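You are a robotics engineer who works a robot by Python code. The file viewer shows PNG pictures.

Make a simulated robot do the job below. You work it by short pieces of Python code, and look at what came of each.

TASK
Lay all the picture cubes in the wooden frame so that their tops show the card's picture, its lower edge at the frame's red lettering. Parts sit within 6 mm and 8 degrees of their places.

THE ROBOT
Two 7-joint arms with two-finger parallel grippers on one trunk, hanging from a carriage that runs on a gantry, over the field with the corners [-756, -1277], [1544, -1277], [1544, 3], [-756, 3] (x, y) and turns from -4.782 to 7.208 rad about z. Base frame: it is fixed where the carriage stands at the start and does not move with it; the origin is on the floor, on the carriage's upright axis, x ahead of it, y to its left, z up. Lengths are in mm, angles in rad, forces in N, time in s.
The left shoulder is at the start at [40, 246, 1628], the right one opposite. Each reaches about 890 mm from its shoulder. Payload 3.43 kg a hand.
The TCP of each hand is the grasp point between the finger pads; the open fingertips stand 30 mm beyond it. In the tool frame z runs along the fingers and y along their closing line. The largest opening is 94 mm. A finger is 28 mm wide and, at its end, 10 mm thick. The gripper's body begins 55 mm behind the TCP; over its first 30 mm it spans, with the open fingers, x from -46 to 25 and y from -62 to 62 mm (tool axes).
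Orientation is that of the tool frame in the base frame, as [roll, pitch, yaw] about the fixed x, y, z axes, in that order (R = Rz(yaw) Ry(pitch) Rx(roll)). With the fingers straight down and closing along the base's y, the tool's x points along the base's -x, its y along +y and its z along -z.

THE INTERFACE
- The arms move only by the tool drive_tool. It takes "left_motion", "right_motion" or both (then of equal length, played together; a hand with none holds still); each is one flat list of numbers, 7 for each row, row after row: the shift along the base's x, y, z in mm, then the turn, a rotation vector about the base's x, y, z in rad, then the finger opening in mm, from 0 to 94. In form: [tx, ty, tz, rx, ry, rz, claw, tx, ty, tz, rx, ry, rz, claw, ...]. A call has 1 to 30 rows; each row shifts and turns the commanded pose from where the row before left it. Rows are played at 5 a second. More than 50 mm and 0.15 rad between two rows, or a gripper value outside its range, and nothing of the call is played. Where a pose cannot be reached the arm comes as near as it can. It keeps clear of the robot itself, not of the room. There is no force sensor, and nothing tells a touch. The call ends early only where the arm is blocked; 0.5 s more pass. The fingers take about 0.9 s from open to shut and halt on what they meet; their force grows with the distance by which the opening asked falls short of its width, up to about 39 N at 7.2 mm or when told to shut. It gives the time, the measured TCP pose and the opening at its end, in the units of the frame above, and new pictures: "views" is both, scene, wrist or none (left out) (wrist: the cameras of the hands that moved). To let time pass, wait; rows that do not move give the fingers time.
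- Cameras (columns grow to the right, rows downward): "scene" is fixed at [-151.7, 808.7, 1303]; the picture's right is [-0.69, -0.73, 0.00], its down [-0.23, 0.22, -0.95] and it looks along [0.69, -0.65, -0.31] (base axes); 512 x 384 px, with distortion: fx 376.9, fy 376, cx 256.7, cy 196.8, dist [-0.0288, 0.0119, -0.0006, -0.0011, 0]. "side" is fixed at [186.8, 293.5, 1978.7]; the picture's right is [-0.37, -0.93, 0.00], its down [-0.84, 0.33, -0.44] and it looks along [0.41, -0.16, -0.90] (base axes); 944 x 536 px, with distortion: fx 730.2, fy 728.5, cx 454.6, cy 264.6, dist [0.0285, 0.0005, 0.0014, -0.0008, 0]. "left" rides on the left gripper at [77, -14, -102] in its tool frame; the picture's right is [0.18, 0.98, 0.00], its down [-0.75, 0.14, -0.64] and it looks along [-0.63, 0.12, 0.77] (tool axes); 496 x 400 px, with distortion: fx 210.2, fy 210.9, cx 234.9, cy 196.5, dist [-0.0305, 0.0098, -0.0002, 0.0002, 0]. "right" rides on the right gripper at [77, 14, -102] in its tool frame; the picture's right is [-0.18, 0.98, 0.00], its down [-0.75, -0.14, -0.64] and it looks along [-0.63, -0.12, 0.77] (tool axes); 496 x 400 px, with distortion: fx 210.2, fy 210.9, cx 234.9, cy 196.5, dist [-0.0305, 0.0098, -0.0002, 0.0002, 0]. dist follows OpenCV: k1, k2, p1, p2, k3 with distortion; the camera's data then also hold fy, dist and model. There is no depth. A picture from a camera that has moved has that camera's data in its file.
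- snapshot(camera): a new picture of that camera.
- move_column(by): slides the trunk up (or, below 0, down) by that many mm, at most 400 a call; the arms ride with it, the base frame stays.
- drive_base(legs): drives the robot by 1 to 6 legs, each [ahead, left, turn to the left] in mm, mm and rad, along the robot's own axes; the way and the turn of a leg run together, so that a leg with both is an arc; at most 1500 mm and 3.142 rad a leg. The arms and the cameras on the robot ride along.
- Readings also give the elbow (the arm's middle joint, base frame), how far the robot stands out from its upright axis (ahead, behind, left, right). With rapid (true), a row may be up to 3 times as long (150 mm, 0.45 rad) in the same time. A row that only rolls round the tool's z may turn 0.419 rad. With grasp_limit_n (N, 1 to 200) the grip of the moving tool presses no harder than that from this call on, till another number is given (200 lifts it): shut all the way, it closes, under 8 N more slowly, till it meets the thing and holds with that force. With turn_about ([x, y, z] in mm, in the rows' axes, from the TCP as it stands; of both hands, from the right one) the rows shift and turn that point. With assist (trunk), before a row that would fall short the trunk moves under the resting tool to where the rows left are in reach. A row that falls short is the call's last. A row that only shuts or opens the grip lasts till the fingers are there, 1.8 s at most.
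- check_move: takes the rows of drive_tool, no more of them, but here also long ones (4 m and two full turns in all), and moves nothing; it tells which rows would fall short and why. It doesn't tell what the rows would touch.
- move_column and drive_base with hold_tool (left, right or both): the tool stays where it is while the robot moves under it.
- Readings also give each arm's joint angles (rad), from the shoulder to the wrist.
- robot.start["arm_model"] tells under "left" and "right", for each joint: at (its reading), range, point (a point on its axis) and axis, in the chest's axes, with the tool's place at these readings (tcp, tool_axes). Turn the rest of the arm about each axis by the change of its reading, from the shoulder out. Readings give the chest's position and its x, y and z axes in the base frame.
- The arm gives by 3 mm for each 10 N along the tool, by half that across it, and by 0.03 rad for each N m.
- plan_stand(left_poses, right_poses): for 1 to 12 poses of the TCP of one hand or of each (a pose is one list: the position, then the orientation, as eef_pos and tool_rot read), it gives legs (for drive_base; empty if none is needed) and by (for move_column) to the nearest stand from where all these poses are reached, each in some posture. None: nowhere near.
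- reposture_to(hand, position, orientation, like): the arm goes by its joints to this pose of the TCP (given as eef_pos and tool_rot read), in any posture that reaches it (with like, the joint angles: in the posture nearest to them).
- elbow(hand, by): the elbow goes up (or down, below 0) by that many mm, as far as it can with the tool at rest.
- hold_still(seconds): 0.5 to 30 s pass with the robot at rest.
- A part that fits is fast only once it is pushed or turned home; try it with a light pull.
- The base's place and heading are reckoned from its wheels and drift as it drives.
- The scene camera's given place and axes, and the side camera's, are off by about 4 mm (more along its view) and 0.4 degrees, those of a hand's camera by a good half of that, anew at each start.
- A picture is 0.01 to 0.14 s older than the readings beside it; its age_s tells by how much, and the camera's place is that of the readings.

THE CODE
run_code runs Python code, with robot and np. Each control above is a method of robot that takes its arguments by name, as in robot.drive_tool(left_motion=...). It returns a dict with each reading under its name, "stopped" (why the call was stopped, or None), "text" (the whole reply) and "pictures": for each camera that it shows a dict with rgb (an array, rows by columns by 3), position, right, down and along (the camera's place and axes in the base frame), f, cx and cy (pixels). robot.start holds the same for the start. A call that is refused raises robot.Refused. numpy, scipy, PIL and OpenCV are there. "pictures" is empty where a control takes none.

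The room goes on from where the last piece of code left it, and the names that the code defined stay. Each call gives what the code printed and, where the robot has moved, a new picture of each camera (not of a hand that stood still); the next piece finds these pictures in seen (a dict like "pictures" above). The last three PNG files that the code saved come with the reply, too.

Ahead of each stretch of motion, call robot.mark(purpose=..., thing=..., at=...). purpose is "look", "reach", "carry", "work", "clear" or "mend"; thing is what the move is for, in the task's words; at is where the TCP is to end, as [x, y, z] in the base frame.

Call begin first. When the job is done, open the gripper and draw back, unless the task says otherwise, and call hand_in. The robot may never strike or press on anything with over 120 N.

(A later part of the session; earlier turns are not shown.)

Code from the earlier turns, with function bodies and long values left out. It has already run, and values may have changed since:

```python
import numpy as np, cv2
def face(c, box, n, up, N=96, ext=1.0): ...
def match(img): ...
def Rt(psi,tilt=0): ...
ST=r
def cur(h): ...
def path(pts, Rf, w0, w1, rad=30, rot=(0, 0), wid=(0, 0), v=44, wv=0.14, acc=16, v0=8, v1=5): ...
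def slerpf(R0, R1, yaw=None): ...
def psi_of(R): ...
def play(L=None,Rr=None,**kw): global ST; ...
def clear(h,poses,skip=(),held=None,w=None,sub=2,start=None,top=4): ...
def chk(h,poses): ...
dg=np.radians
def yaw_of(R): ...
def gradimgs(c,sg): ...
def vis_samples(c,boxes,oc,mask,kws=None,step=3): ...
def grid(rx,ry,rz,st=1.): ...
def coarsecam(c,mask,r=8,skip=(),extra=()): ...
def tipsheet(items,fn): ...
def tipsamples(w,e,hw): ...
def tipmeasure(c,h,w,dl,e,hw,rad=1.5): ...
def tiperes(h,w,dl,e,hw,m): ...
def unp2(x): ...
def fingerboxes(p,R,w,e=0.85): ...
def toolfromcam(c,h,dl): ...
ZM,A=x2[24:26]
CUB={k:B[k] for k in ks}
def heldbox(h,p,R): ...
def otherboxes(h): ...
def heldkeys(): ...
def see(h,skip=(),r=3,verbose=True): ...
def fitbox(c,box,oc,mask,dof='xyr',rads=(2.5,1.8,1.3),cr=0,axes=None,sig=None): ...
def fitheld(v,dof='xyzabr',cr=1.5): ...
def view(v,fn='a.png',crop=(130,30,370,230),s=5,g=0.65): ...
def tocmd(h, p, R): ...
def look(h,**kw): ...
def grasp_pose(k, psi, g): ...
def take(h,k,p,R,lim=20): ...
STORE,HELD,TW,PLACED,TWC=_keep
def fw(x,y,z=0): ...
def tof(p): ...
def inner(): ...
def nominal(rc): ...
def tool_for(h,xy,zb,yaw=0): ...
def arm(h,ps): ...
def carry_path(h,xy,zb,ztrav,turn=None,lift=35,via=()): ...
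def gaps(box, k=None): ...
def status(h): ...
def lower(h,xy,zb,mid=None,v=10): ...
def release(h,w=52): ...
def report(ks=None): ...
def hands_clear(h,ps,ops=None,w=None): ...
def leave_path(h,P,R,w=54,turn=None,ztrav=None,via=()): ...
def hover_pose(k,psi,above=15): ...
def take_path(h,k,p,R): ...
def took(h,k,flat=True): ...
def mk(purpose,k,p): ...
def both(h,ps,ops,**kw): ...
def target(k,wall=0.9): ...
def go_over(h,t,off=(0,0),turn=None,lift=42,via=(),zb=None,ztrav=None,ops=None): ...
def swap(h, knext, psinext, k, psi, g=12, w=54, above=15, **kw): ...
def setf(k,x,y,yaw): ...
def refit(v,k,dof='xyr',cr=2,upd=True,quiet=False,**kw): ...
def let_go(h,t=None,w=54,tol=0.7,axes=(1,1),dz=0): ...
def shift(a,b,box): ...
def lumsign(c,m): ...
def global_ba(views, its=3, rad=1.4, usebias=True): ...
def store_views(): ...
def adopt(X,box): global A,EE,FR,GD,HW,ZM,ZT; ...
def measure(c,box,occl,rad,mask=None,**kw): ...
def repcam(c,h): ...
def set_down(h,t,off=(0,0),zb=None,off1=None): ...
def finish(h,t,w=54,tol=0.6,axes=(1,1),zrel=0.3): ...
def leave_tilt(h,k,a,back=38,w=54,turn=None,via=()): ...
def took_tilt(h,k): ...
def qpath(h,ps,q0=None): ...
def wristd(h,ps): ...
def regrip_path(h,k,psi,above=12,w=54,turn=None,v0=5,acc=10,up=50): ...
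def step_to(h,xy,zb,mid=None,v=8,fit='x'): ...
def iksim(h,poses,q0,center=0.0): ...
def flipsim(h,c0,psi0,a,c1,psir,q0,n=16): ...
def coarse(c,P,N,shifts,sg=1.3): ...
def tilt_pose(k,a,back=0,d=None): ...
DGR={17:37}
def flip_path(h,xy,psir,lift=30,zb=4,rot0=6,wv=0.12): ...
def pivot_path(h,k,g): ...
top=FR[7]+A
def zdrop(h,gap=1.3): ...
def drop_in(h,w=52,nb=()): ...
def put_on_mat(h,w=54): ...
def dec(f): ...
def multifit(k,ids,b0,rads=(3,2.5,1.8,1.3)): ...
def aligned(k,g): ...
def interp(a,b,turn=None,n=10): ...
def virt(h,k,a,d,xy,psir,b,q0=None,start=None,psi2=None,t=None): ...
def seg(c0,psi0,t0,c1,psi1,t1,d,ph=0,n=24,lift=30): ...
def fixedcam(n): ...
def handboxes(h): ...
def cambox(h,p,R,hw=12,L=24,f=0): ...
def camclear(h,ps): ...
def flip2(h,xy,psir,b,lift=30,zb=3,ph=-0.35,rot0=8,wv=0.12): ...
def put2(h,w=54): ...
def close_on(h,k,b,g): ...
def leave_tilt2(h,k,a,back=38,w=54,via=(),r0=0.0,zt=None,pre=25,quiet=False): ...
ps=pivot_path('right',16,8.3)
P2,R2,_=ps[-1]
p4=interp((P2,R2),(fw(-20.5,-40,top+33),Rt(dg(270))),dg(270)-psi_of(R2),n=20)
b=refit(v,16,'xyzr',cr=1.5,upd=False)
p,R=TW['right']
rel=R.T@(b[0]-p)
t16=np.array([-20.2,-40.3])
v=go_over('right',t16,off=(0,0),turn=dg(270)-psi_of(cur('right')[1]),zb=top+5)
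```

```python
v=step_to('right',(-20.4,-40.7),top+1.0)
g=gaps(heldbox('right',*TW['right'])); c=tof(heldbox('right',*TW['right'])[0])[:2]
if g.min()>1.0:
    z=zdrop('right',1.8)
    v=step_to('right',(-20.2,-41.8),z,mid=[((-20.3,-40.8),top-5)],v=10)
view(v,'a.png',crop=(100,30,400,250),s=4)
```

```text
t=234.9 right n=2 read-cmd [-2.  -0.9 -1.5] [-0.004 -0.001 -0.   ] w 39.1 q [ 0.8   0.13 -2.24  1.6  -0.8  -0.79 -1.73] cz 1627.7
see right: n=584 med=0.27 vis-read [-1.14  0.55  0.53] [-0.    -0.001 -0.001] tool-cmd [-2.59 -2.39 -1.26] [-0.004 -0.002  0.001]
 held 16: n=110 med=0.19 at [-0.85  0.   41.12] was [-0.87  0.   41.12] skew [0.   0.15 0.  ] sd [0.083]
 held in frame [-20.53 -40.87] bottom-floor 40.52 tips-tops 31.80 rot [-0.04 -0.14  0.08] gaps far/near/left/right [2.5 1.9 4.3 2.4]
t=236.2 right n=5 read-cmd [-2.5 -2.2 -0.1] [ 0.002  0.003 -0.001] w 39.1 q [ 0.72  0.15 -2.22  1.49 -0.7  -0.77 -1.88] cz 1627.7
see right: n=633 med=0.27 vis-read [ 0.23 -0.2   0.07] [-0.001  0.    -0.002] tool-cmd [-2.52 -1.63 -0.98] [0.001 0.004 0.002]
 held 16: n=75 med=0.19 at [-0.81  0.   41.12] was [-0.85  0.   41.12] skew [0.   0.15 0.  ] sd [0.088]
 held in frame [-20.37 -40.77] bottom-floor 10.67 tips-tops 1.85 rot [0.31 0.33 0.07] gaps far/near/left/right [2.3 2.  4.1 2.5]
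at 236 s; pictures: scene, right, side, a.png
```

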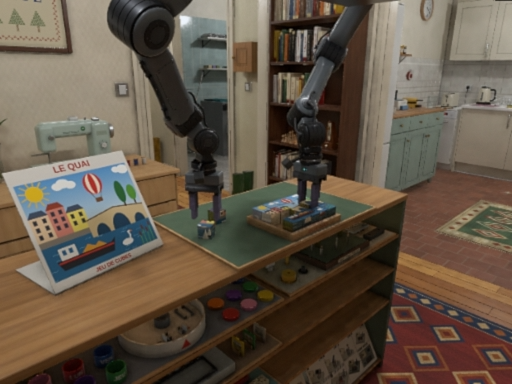

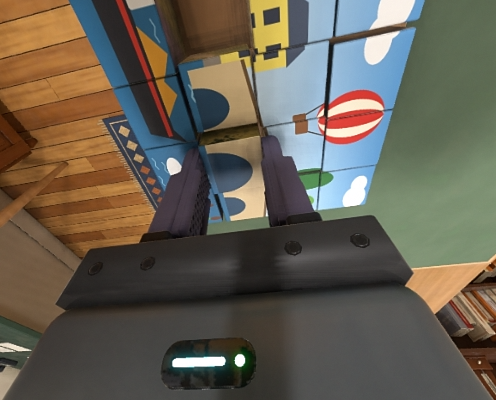

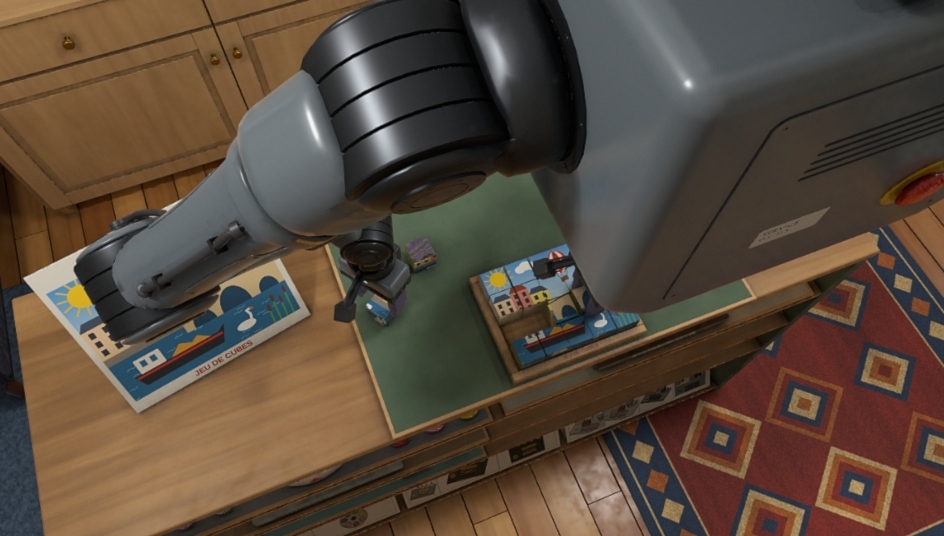

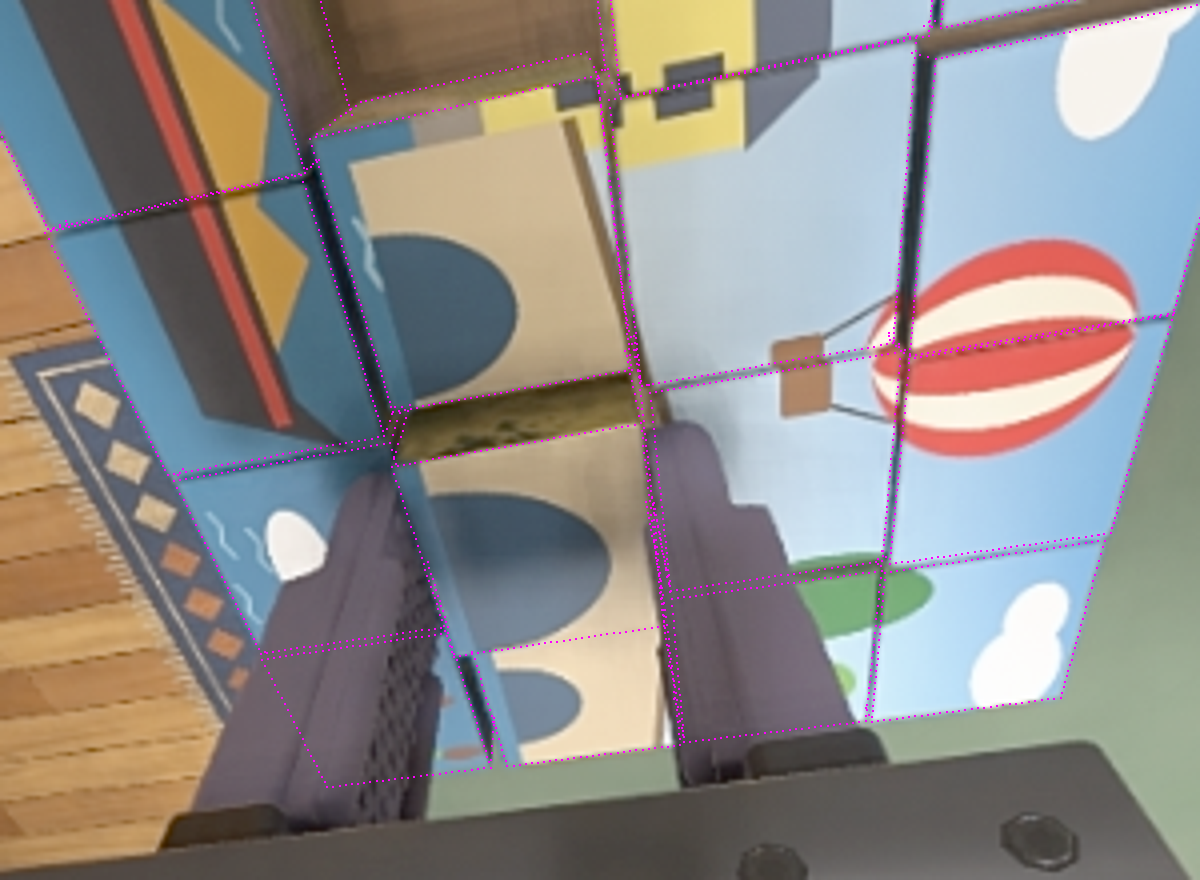

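```python
v=drop_in('right',w=52,nb=(14,))
view(v,'a.png',crop=(100,30,400,250),s=4)
h='right'; p0,R0,w0=cur(h); PK=np.array([530,-270,1070.])
pl=path([p0,p0+[0,0,45],PK],slerpf(R0,Rt(dg(180)),dg(-90)),w0,w0,rad=[(35,60)],rot=(10,3))
print(len(pl),clear(h,pl[1:],start=pl[0],top=2),chk(h,pl)['text'])
vl=look('left',verbose=False); refit(vl,9)
p,R=grasp_pose(9,dg(-55),7.7); pt=take_path('left',9,p,R)
assert chk(h,pl)['text']=='every row is in reach' and abs(tof(CUB[16][0])[1]+41)<3
mk('reach',9,p); both('left',pt,pl,grasp_limit_n=20)
assert 37.5<ST['left_width']<41
v=took('left',9); fitheld(v,'xz',cr=1); view(v,'b.png',crop=(100,30,400,250),s=4)
```

```text
t=237.0 right n=1 read-cmd [-2.5 -2.2 -0.2] [ 0.002  0.003 -0.001] w 52.0 q [ 0.72  0.15 -2.22  1.49 -0.7  -0.77 -1.88] cz 1627.7
see right: n=706 med=0.27 vis-read [ 0.21 -0.1   0.04] [-0.     0.    -0.001] tool-cmd [-2.44 -1.61 -1.04] [0.002 0.004 0.003]
 cube 16: n=114 med=0.19 moved [-0.17  0.05  0.  ] [0.   0.   0.53] sd [0.14 0.08 0.01] 
 cube 14: n=144 med=0.13 moved [-0.03 -0.02  0.  ] [ 0.   0.  -0.1] sd [0.06 0.05 0.  ] 
  16 (2, 3) [-20.54 -40.72] off nominal [0.  0.4] yaw 0.60 gaps [2.4 1.7 3.9 2.4]
  14 (2, 2) [-20.36   2.94] off nominal [0.2 2.9] yaw -0.28 gaps [ 1.1  1.7 80.6  3.9]
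15 [(27.8, ('tip', 12), 0), (27.9, ('tip', 17), 0)] every row is in reach
 cube 9: n=139 med=0.16 moved [0.11 0.05 0.  ] [ 0.    0.   -0.09] sd [0.11 0.1  0.01] 
 take clear [(5.8, ('tip', 9), 1), (6.6, ('fing', 9), 2), (32.4, ('tip', 'mat'), 2)]
 hands (99,)
t=240.5 left n=15 read-cmd [ 2.1  0.4 -0.3] [-0.004  0.002  0.   ] w 39.3 q [ 0.32  0.76 -1.36  1.45 -0.6  -0.66  0.84] cz 1627.7
t=240.5 right n=15 read-cmd [-2.1 -1.4 -0.9] [ 0.003 -0.002  0.003] w 52.0 q [ 0.62  1.07 -1.91  2.17 -0.57 -0.95 -0.93] cz 1627.7
see left: n=369 med=0.37 vis-read [0.19 1.54 0.37] [-0.001 -0.001 -0.002] tool-cmd [ 2.57  1.92 -0.26] [-0.004 -0.001 -0.003]
 cube was at [-0.55 -1.75 42.57] skew [-0.02 -0.24  0.03]
 held 9: n=106 med=0.28 at [-0.68  0.   42.57] was [-0.55  0.   42.57] skew [ 0.   -0.24 -0.  ] sd [0.097]
 held 9: n=106 med=0.21 at [-0.31  0.   41.89] was [-0.68  0.   42.57] skew [ 0.   -0.24 -0.  ] sd [0.235 0.418]
at 240 s; pictures: scene, right, left, side, a.png, b.png
```

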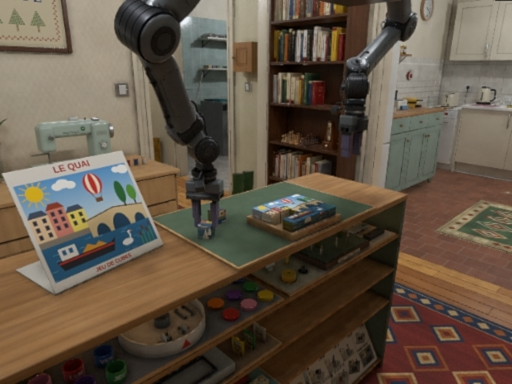

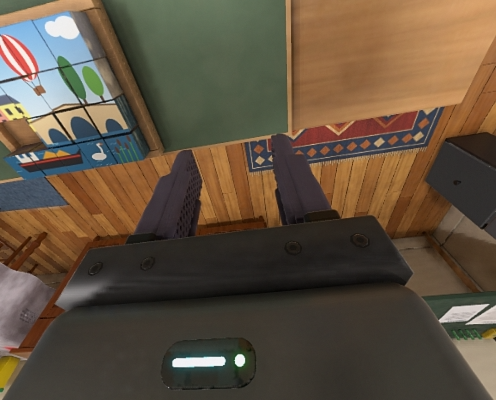

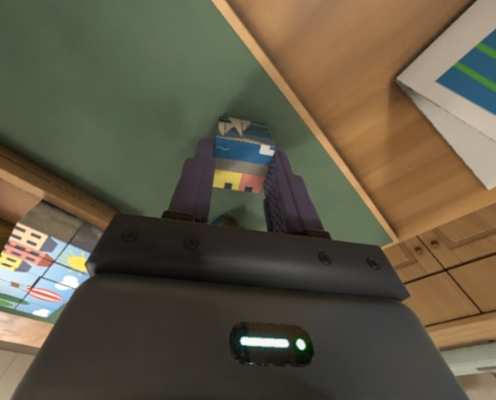

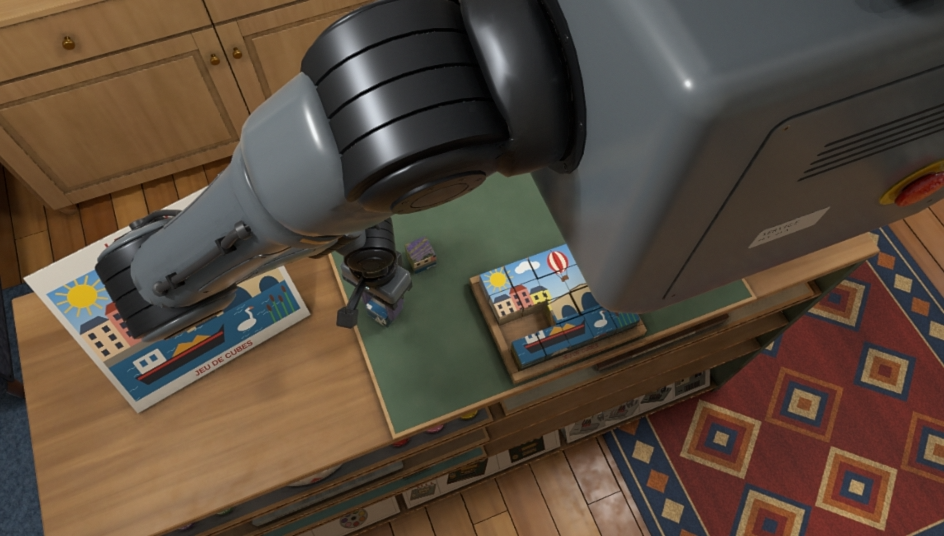

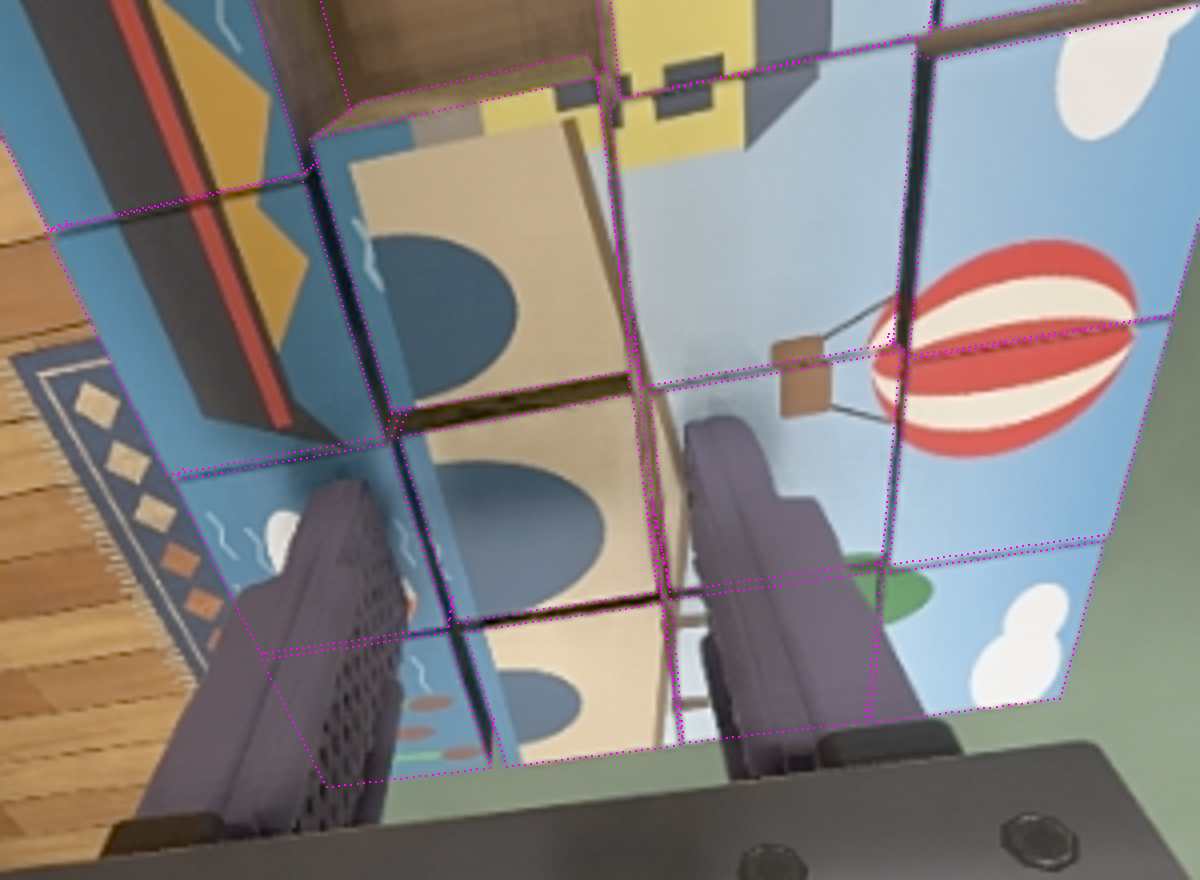

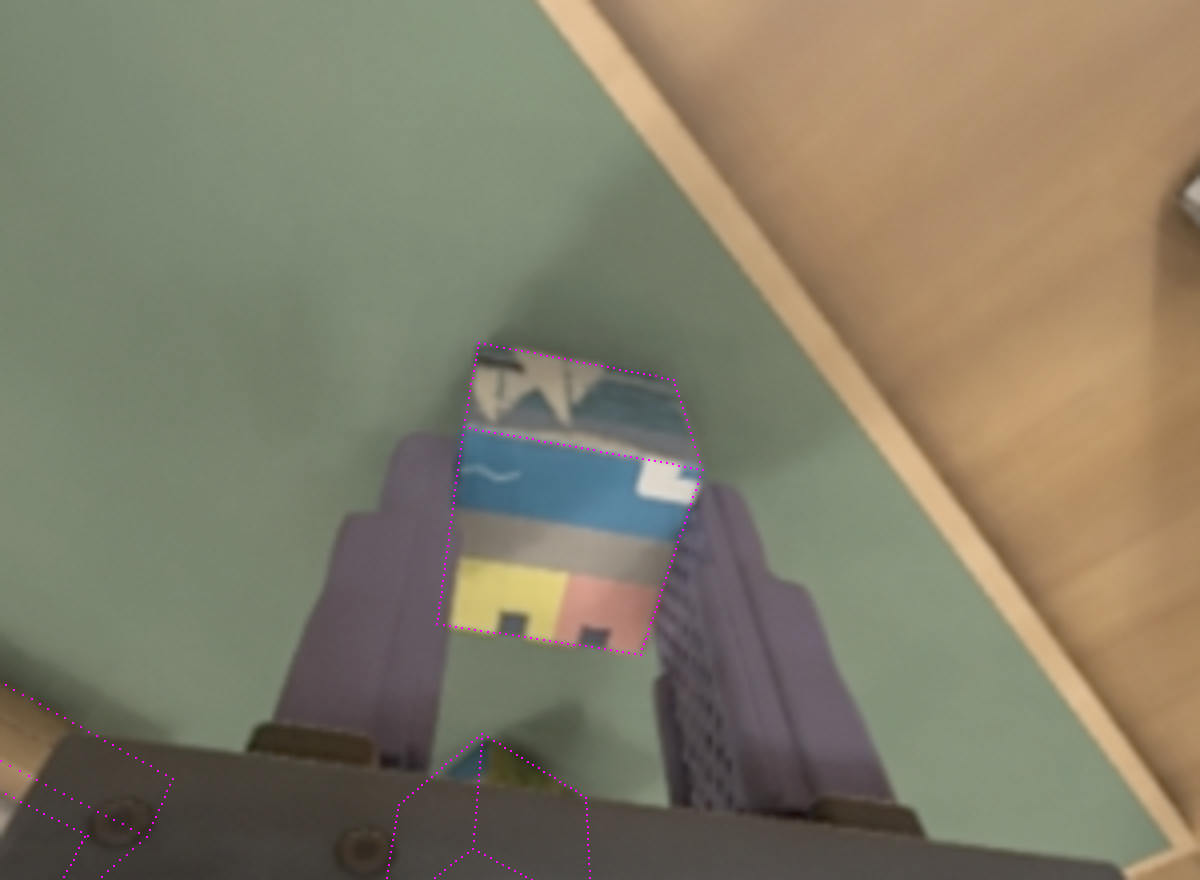

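```python
k,hp,hR=HELD['left']; HELD['left']=(k,np.array([-0.45,0,42.2]),hR)
t9=np.array([-19.9,38.8])
v=go_over('left',t9,off=(-0.3,8),turn=-psi_of(cur('left')[1]),zb=top+4.5)
for k in (5,6,3,4,14): refit(v,k,cr=0,rads=(1.5,1.2),quiet=True)
report([5,6,3,4,14]); status('left'); view(v,'a.png',crop=(100,30,400,250),s=4)
```

```text
carry n 12 turn 55 clear [(4.8, ('held', 6), 11), (4.8, ('held', 5), 11), (5.4, ('held', 14), 11), (7.1, ('held', 3), 11)] every row is in reach
 hands (99,)
t=243.2 left n=12 read-cmd [ 0.1 -1.  -0.7] [-0.    -0.003  0.004] w 39.3 q [ 0.04  0.43 -1.31  1.66 -0.46 -1.22  1.78] cz 1628.0
see left: n=789 med=0.30 vis-read [-0.04  0.61 -0.63] [-0.002  0.    -0.   ] tool-cmd [ 0.03 -0.04 -0.53] [-0.003 -0.002  0.001]
 held 9: n=108 med=0.20 at [-0.32  0.   42.2 ] was [-0.45  0.   42.2 ] skew [ 0.   -0.24 -0.  ] sd [0.089]
 held in frame [-22.92  44.78] bottom-floor 43.66 tips-tops 36.02 rot [-0.08  0.08  0.2 ] gaps far/near/left/right [ 5.2 -0.9 38.8  2.2]
 cube 5: n=87 med=0.21 moved [-0.14  0.28  0.  ] [0.   0.   0.44] sd [0.09 0.13 0.01] 
 cube 6: n=113 med=0.20 moved [ 0.13 -0.72  0.  ] [ 0.    0.   -1.69] sd [0.09 0.12 0.01] 
 cube 14: n=55 med=0.06 moved [-0.06  0.15  0.  ] [ 0.    0.   -0.04] sd [0.1  0.11 0.01] 
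  5 (3, 1) [-61.88  39.07] off nominal [-0.2 -2.1] yaw 0.18 gaps [1.9 1.1 1.8 0.4]
  6 (3, 0) [-62.04  80.41] off nominal [-0.3 -1.9] yaw 0.05 gaps [45.6  1.   3.2  1.8]
  3 (1, 1) [21.9  39.23] off nominal [ 1.3 -1.9] yaw -0.21 gaps [ 1.   2.7  2.6 -0.3]
  4 (1, 0) [23.25 81.6 ] off nominal [ 2.7 -0.7] yaw 0.70 gaps [-0.2 45.6  1.8  2. ]
  14 (2, 2) [-20.42   3.08] off nominal [0.1 3.1] yaw -0.31 gaps [ 1.2  1.9 80.5  4.1]
 held in frame [-22.92  44.78] bottom-floor 43.66 tips-tops 36.02 rot [-0.08  0.08  0.2 ] gaps far/near/left/right [ 5.2 -0.6 38.8  2.1]
at 243 s; pictures: scene, left, side, a.png
```

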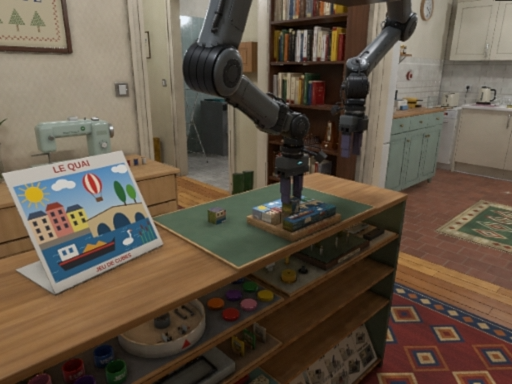

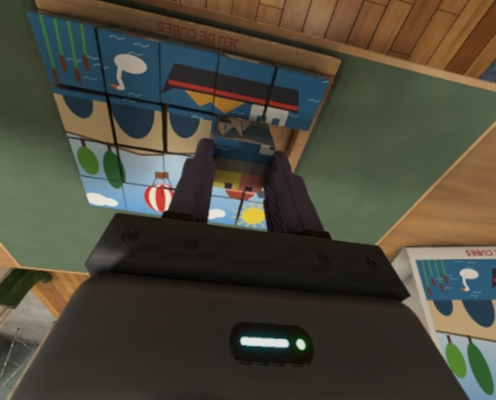

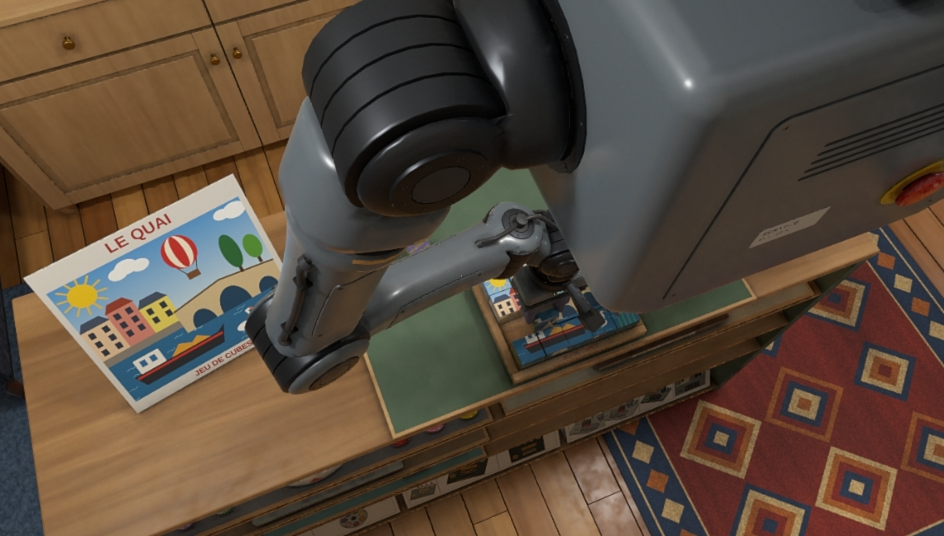

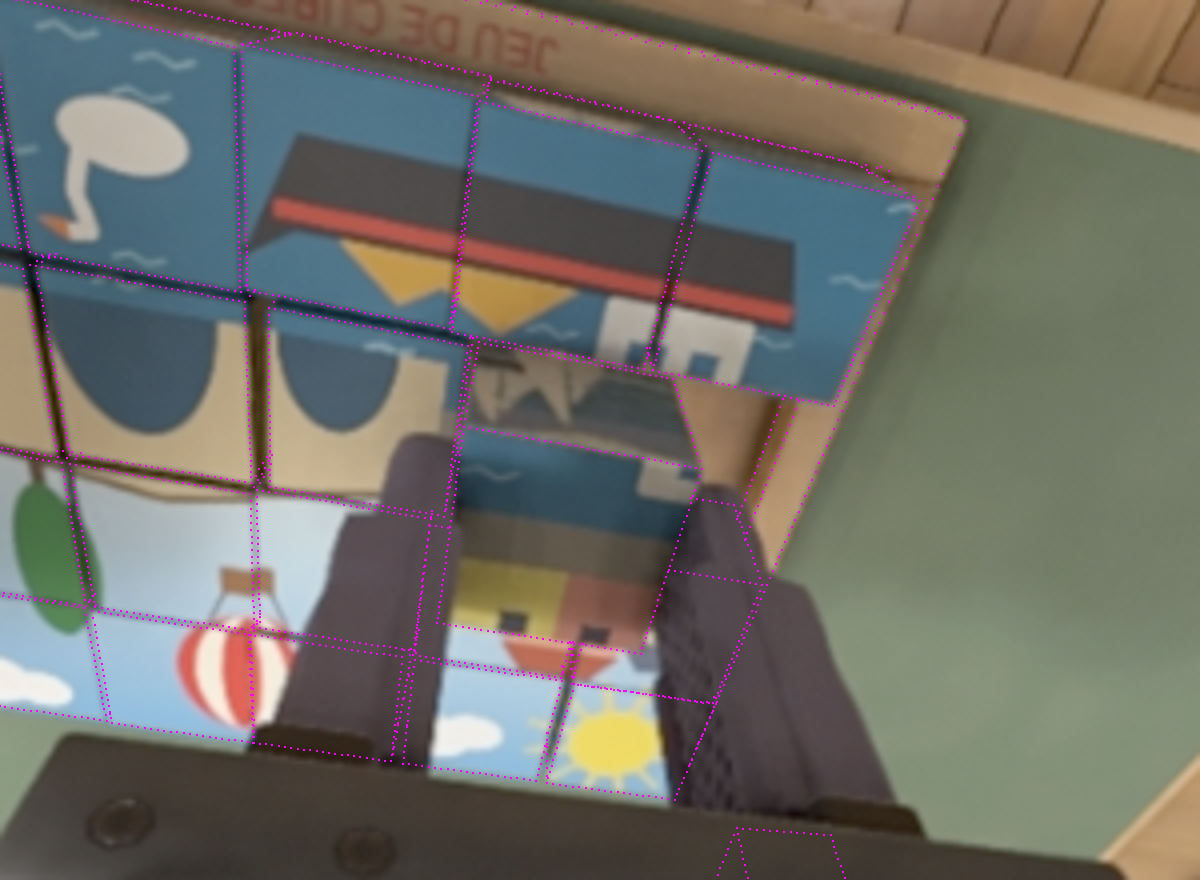

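```python
v=step_to('left',(-20.0,45.4),top+1.0,mid=[((-20.6,45.3),top+3.2)])
g=gaps(heldbox('left',*TW['left']))
if g.min()>1.0:
    z=zdrop('left',2.0)
    v=step_to('left',(-20.3,38.9),z,mid=[((-20.1,45.4),top-6),((-20.3,44.5),z+2)],v=9)
    setf(14,-20.4,tof(heldbox('left',*TW['left'])[0])[1]-A,0); refit(v,14,cr=0,rads=(1.8,1.3)); refit(v,16,cr=0,rads=(1.5,1.2)); report([14,16]); status('left')
view(v,'a.png',crop=(100,30,400,250),s=4)
```

```text
t=244.0 left n=2 read-cmd [-0.4  0.6  0.1] [-0.001 -0.002  0.006] w 39.3 q [ 0.04  0.43 -1.31  1.65 -0.46 -1.21  1.77] cz 1628.0
see left: n=766 med=0.21 vis-read [-0.69  0.17 -0.53] [-0.003  0.001  0.001] tool-cmd [-0.17  0.59 -0.59] [-0.004  0.     0.004]
 held 9: n=108 med=0.15 at [-0.29 -0.   42.2 ] was [-0.32  0.   42.2 ] skew [ 0.   -0.24 -0.  ] sd [0.082]
 held in frame [-20.31  45.99] bottom-floor 40.37 tips-tops 32.74 rot [-0.05  0.12  0.2 ] gaps far/near/left/right [ 2.6  2.  37.6  3.3]
t=245.6 left n=6 read-cmd [ 2.2  0.6 -2.7] [-0.     0.     0.001] w 39.3 q [ 0.1   0.38 -1.39  1.51 -0.41 -1.12  1.77] cz 1628.0
see left: n=855 med=0.27 vis-read [-1.56  0.59 -0.04] [-0.003  0.001 -0.001] tool-cmd [ 1.59  1.31 -2.03] [-0.004  0.002 -0.002]
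 held 9: n=69 med=0.26 at [-0.32  0.   42.2 ] was [-0.29 -0.   42.2 ] skew [ 0.   -0.24 -0.  ] sd [0.138]
 held in frame [-18.58  39.6 ] bottom-floor 8.09 tips-tops 0.47 rot [-0.03  0.09 -0.34] gaps far/near/left/right [ 0.8  3.7 43.9 -3.2]
 cube 14: n=61 med=0.07 moved [-0.16 -0.32  0.  ] [0.   0.   0.42] sd [0.09 0.1  0.01] 
 cube 16: n=123 med=0.23 moved [ 0.14 -0.19  0.  ] [ 0.    0.   -0.05] sd [0.1  0.14 0.01] 
  14 (2, 2) [-20.56  -0.16] off nominal [ 0.  -0.2] yaw 0.42 gaps [ 1.3  1.7 83.7  1. ]
  16 (2, 3) [-20.4  -40.91] off nominal [0.2 0.2] yaw 0.54 gaps [2.3 1.9 1.  2.3]
 held in frame [-18.58  39.6 ] bottom-floor 8.09 tips-tops 0.47 rot [-0.03  0.09 -0.34] gaps far/near/left/right [ 0.8  3.7 43.9  0. ]
at 246 s; pictures: scene, left, side, a.png
```

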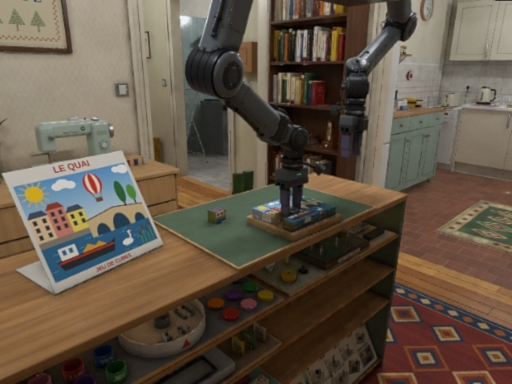

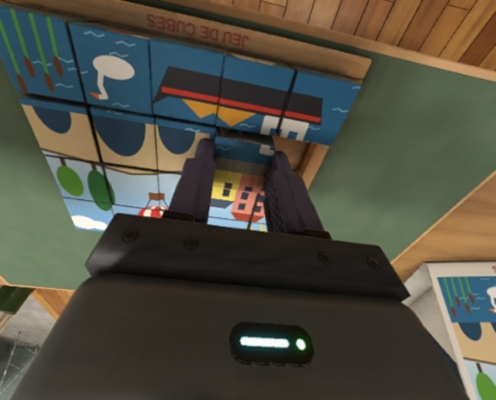

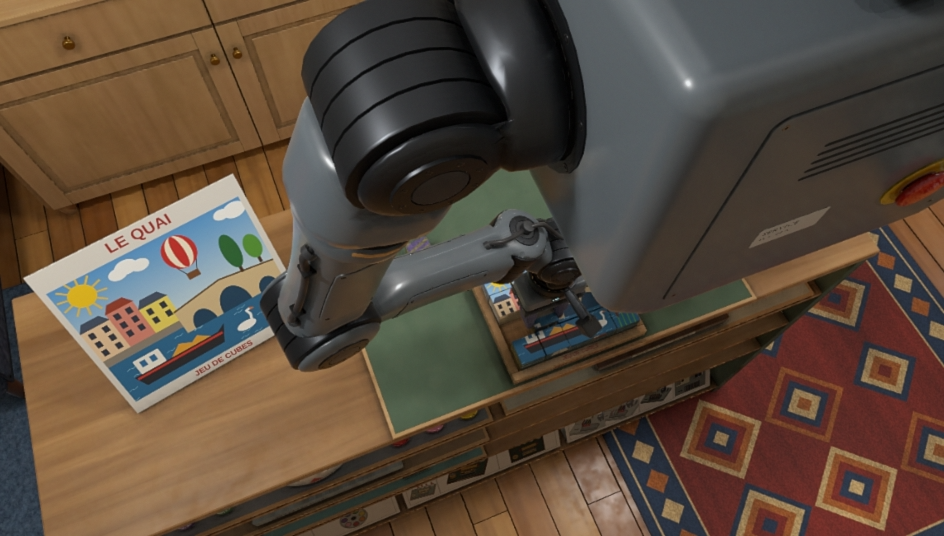

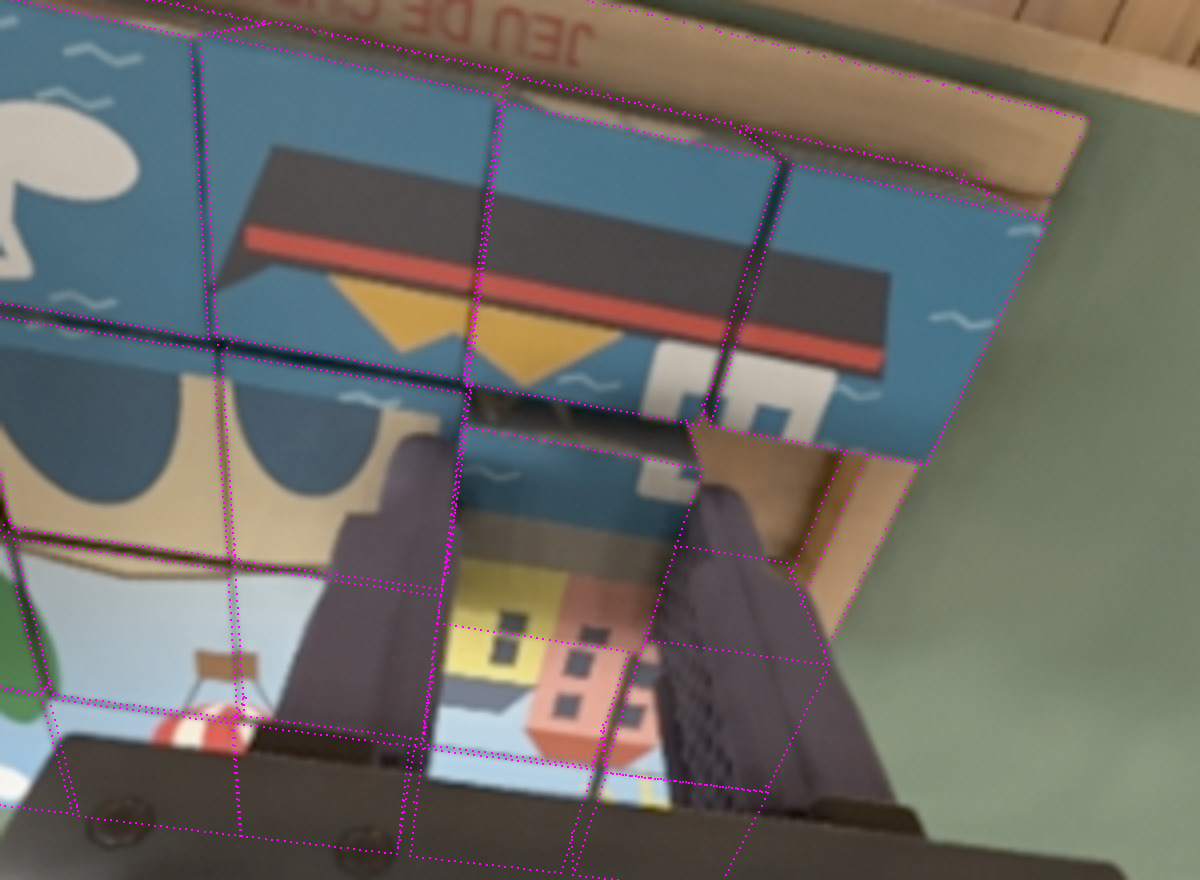

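```python
p,R,w=cur('left'); play(L=[(p+[-1.2,-0.7,1.2],R,w)])
look('left',verbose=False); status('left')
v=drop_in('left',w=52,nb=(14,16,5))
view(v,'a.png',crop=(100,30,400,250),s=4)
DGR[8]=34
for a in (42,45,48):
    P,R=tilt_pose(8,a); print(a,P.round(),[c for c in clear('left',[(P,R,54)],start=(P,R,54),skip=[8],top=30) if c[1][0]!='cam'][:3],camclear('left',[(P,R,54)]))
for xy,psir in [((660,190),-70),((640,210),-70),((600,210),-70),((560,210),-70),((640,210),-90),((680,200),-100),((600,210),-55),((680,170),-120)]:
    Q,cl=virt('left',8,46,34,xy,psir,43,psi2=0,t=(-20.5,81))
    print(xy,psir,'pick',Q[9,:7].round(2),'set',Q[33,:7].round(2),'err %.1f %.1f %.1f'%(Q[:34,7].max(),Q[34:42,7].max(),Q[42:,7].max()),'minq4 %.2f'%Q[:,3].min(),cl)
```

```text
t=246.0 left n=1 read-cmd [ 2.6  0.  -1.9] [-0.     0.002  0.001] w 39.3 q [ 0.1   0.38 -1.39  1.51 -0.4  -1.13  1.77] cz 1628.0
 held in frame [-19.84  38.62] bottom-floor 9.02 tips-tops 1.40 rot [ 0.06  0.04 -0.27] gaps far/near/left/right [ 0.6  2.4 44.9 -0.9]
t=247.2 left n=1 read-cmd [ 2.6 -0.1 -1.9] [-0.     0.002  0.001] w 52.2 q [ 0.1   0.38 -1.39  1.51 -0.4  -1.13  1.77] cz 1628.0
see left: n=883 med=0.29 vis-read [-0.22  0.2   0.21] [-0.003 -0.    -0.001] tool-cmd [ 1.5   0.89 -2.26] [-0.003  0.001 -0.   ]
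 cube 9: n=115 med=0.20 moved [-0.44  0.25  0.  ] [0.   0.   0.14] sd [0.11 0.13 0.01] 
 cube 14: n=56 med=0.07 moved [-0.25 -0.93  0.  ] [0.  0.  0.1] sd [0.08 0.11 0.01] 
 cube 16: n=114 med=0.21 moved [ 0.01 -0.55  0.  ] [ 0.    0.   -0.53] sd [0.1  0.1  0.01] 
 cube 5: n=141 med=0.19 moved [-0.09 -0.3   0.  ] [ 0.    0.   -0.16] sd [0.06 0.1  0.01] 
  9 (2, 1) [-20.28  38.87] off nominal [ 0.3 -2.3] yaw -0.13 gaps [ 1.1  2.2 44.7  0.3]
  14 (2, 2) [-20.81  -1.09] off nominal [-0.2 -1.1] yaw 0.52 gaps [1.5 2.  0.3 0.8]
  16 (2, 3) [-20.4  -41.46] off nominal [ 0.2 -0.3] yaw 0.02 gaps [2.5 2.1 0.8 1.9]
  5 (3, 1) [-61.97  38.77] off nominal [-0.3 -2.4] yaw 0.02 gaps [2.2 1.1 2.2 0.2]
42 [701. 145. 903.] [(13.3, ('tip', 'mat'), 0), (20.8, ('fing', 'mat'), 0), (22.3, ('body', 11), 0)] (32.7, 4, 0)
45 [700. 145. 902.] [(12.6, ('tip', 'mat'), 0), (17.6, ('body', 11), 0), (19.7, ('fing', 'mat'), 0)] (30.8, 4, 0)
48 [699. 145. 901.] [(12.0, ('tip', 'mat'), 0), (12.9, ('body', 11), 0), (18.7, ('fing', 'mat'), 0)] (27.1, 'rim3', 0)
(660, 190) -70 pick [ 0.49  0.33 -2.33  1.11  0.8  -0.98  1.75] set [ 0.66 -0.31 -2.57  0.42 -1.19  0.34  1.65] err 92.8 0.1 0.0 minq4 0.25 [(7.5, ('body', 11), 0)]
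(640, 210) -70 pick [ 0.49  0.33 -2.33  1.11  0.8  -0.98  1.75] set [ 0.57 -0.24 -2.41  0.27 -1.27 -0.13  1.37] err 0.0 0.0 0.0 minq4 0.27 [(22.5, ('body', 11), 0)]
(600, 210) -70 pick [ 0.49  0.33 -2.33  1.11  0.8  -0.98  1.75] set [ 0.62 -0.13 -2.33  0.59 -1.29 -0.28  1.54] err 0.0 0.0 0.0 minq4 0.59 [(23.2, ('body', 4), 0)]
(560, 210) -70 pick [ 0.49  0.33 -2.33  1.11  0.8  -0.98  1.75] set [ 0.6  -0.08 -2.3   0.73 -1.31 -0.36  1.65] err 0.0 0.0 0.0 minq4 0.73 [(26.2, ('body', 4), 0)]
(640, 210) -90 pick [ 0.49  0.33 -2.33  1.11  0.8  -0.98  1.75] set [ 0.65 -0.18 -2.52  0.65 -1.25 -0.35  1.42] err 0.0 0.6 0.0 minq4 0.65 [(29.7, ('body', 11), 0)]
(680, 200) -100 pick [ 0.49  0.33 -2.33  1.11  0.8  -0.98  1.75] set [ 0.65 -0.22 -2.57  0.6  -1.21 -0.4   1.27] err 0.3 0.4 0.0 minq4 0.60 [(26.8, ('body', 11), 0)]
(600, 210) -55 pick [ 0.49  0.33 -2.33  1.11  0.8  -0.98  1.75] set [ 0.6  -0.13 -2.22  0.42 -1.3  -0.15  1.55] err 0.0 0.0 0.0 minq4 0.42 [(21.0, ('body', 11), 0)]
(680, 170) -120 pick [ 0.49  0.33 -2.33  1.11  0.8  -0.98  1.75] set [ 0.64 -0.21 -2.57  0.76 -1.19 -0.69  1.13] err 0.5 0.5 0.0 minq4 0.76 [(8.9, ('body', 11), 0)]
at 247 s; pictures: scene, left, side, a.png
```

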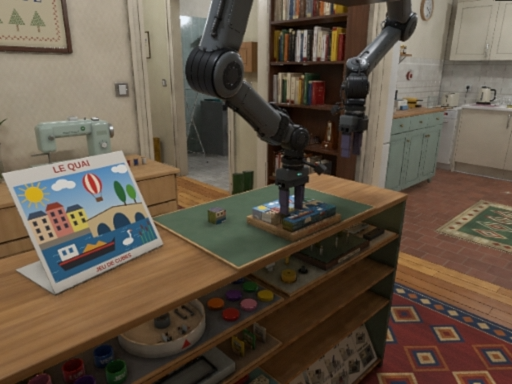

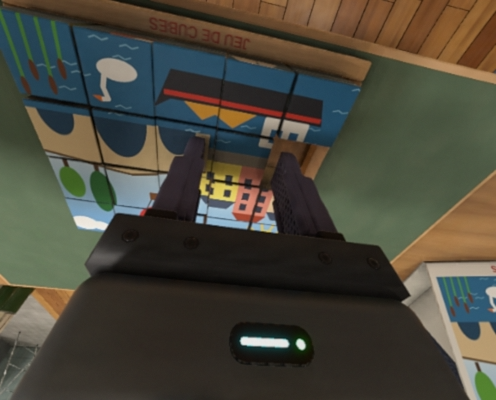

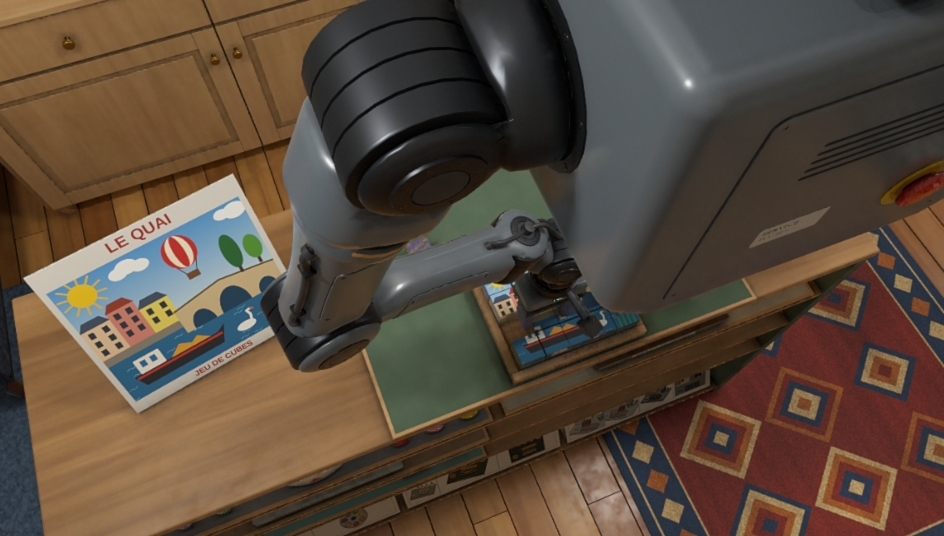

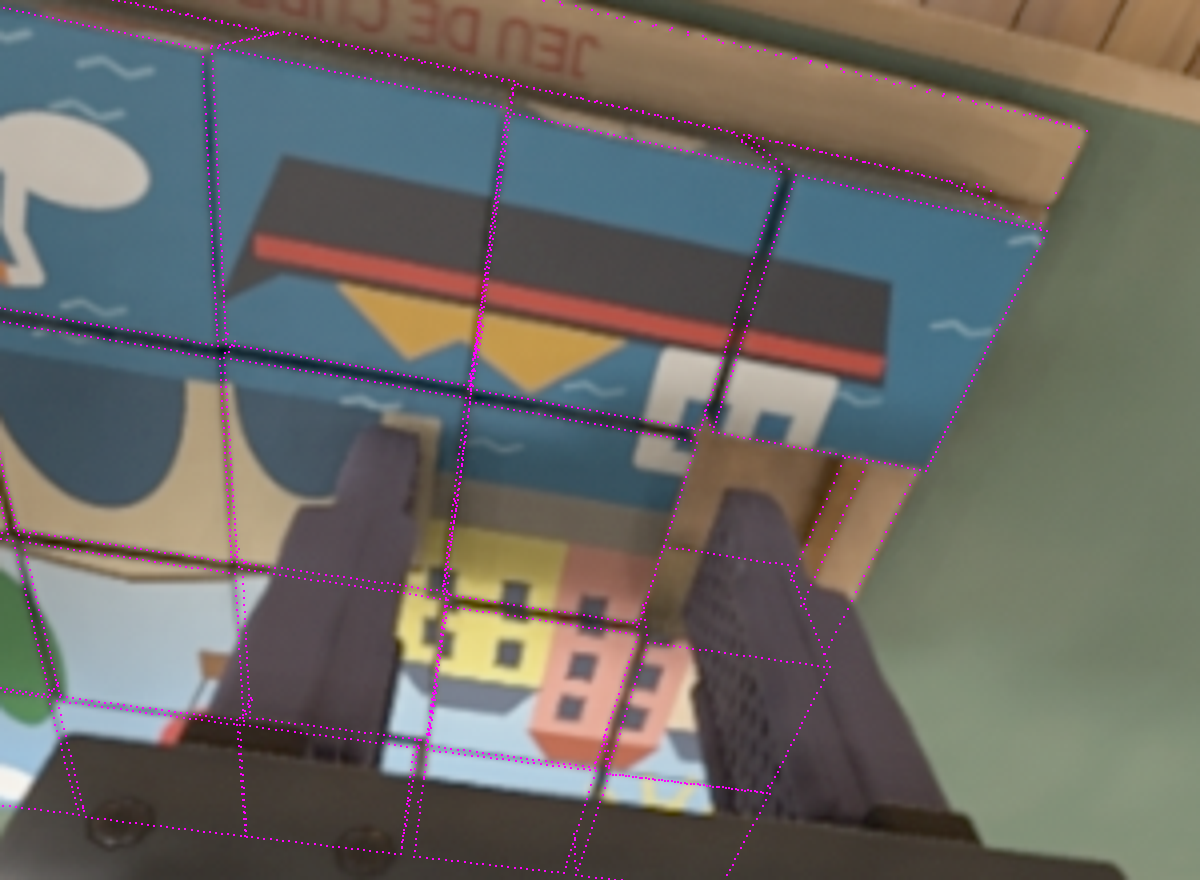

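```python
look('left',verbose=False)
ps=leave_tilt2('left',8,46,back=36,w=54,r0=0.05,zt=top+30+28)
assert chk('left',ps)['text']=='every row is in reach' and camclear('left',ps)[0]>20
mk('reach',8,tilt_pose(8,46)[0]); play(L=ps)
v=look('left'); CUB[8]=refit(v,8); view(v,'a.png',crop=(100,30,400,250),s=4); print(match(face(v['c'],CUB[8],(0,0,1),(1,0,0)))[:2])
p,R=tilt_pose(8,46); pt=take_path('left',8,p,R); print(camclear('left',pt),[c for c in clear('left',pt[:-1],skip=[8],top=30) if c[1][0]!='cam'][:3],chk('left',pt)['text'])
```

```text
n 10 [(15.1, ('tip', 11), 5), (16.2, ('tip', 8), 8)] (38.9, 6, 9) every row is in reach 
   q [ 0.58  0.32 -2.52  1.26  0.92 -1.14  1.75  0.  ] maxerr 0.0 step 0.28
t=249.7 left n=10 read-cmd [ 1.6 -0.5 -0.8] [ 0.001 -0.001  0.001] w 54.1 q [ 0.44  0.39 -2.29  1.23  1.01 -1.    1.5 ] cz 1627.7
see left: n=209 med=0.19 vis-read [ 1.28  0.68 -0.39] [-0.001  0.001  0.001] tool-cmd [ 1.48  0.14 -1.12] [ 0.002 -0.     0.   ]
 cube 8: n=105 med=0.24 moved [ 0.04 -0.36  0.  ] [ 0.   -0.   -1.38] sd [0.33 0.3  0.02] WEAK
[(np.float32(0.8993943), (2, 0), 0), (np.float32(0.49913192), (2, 4), 0)]
 take clear [(7.1, ('tip', 8), 1), (7.2, ('fing', 8), 3), (12.8, ('cam', 'rim3'), 3)]
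(34.8, 4, 5) [(13.5, ('tip', 'mat'), 4), (16.7, ('body', 11), 4), (20.4, ('fing', 'mat'), 3)] every row is in reach
at 250 s; pictures: scene, left, side, a.png
```

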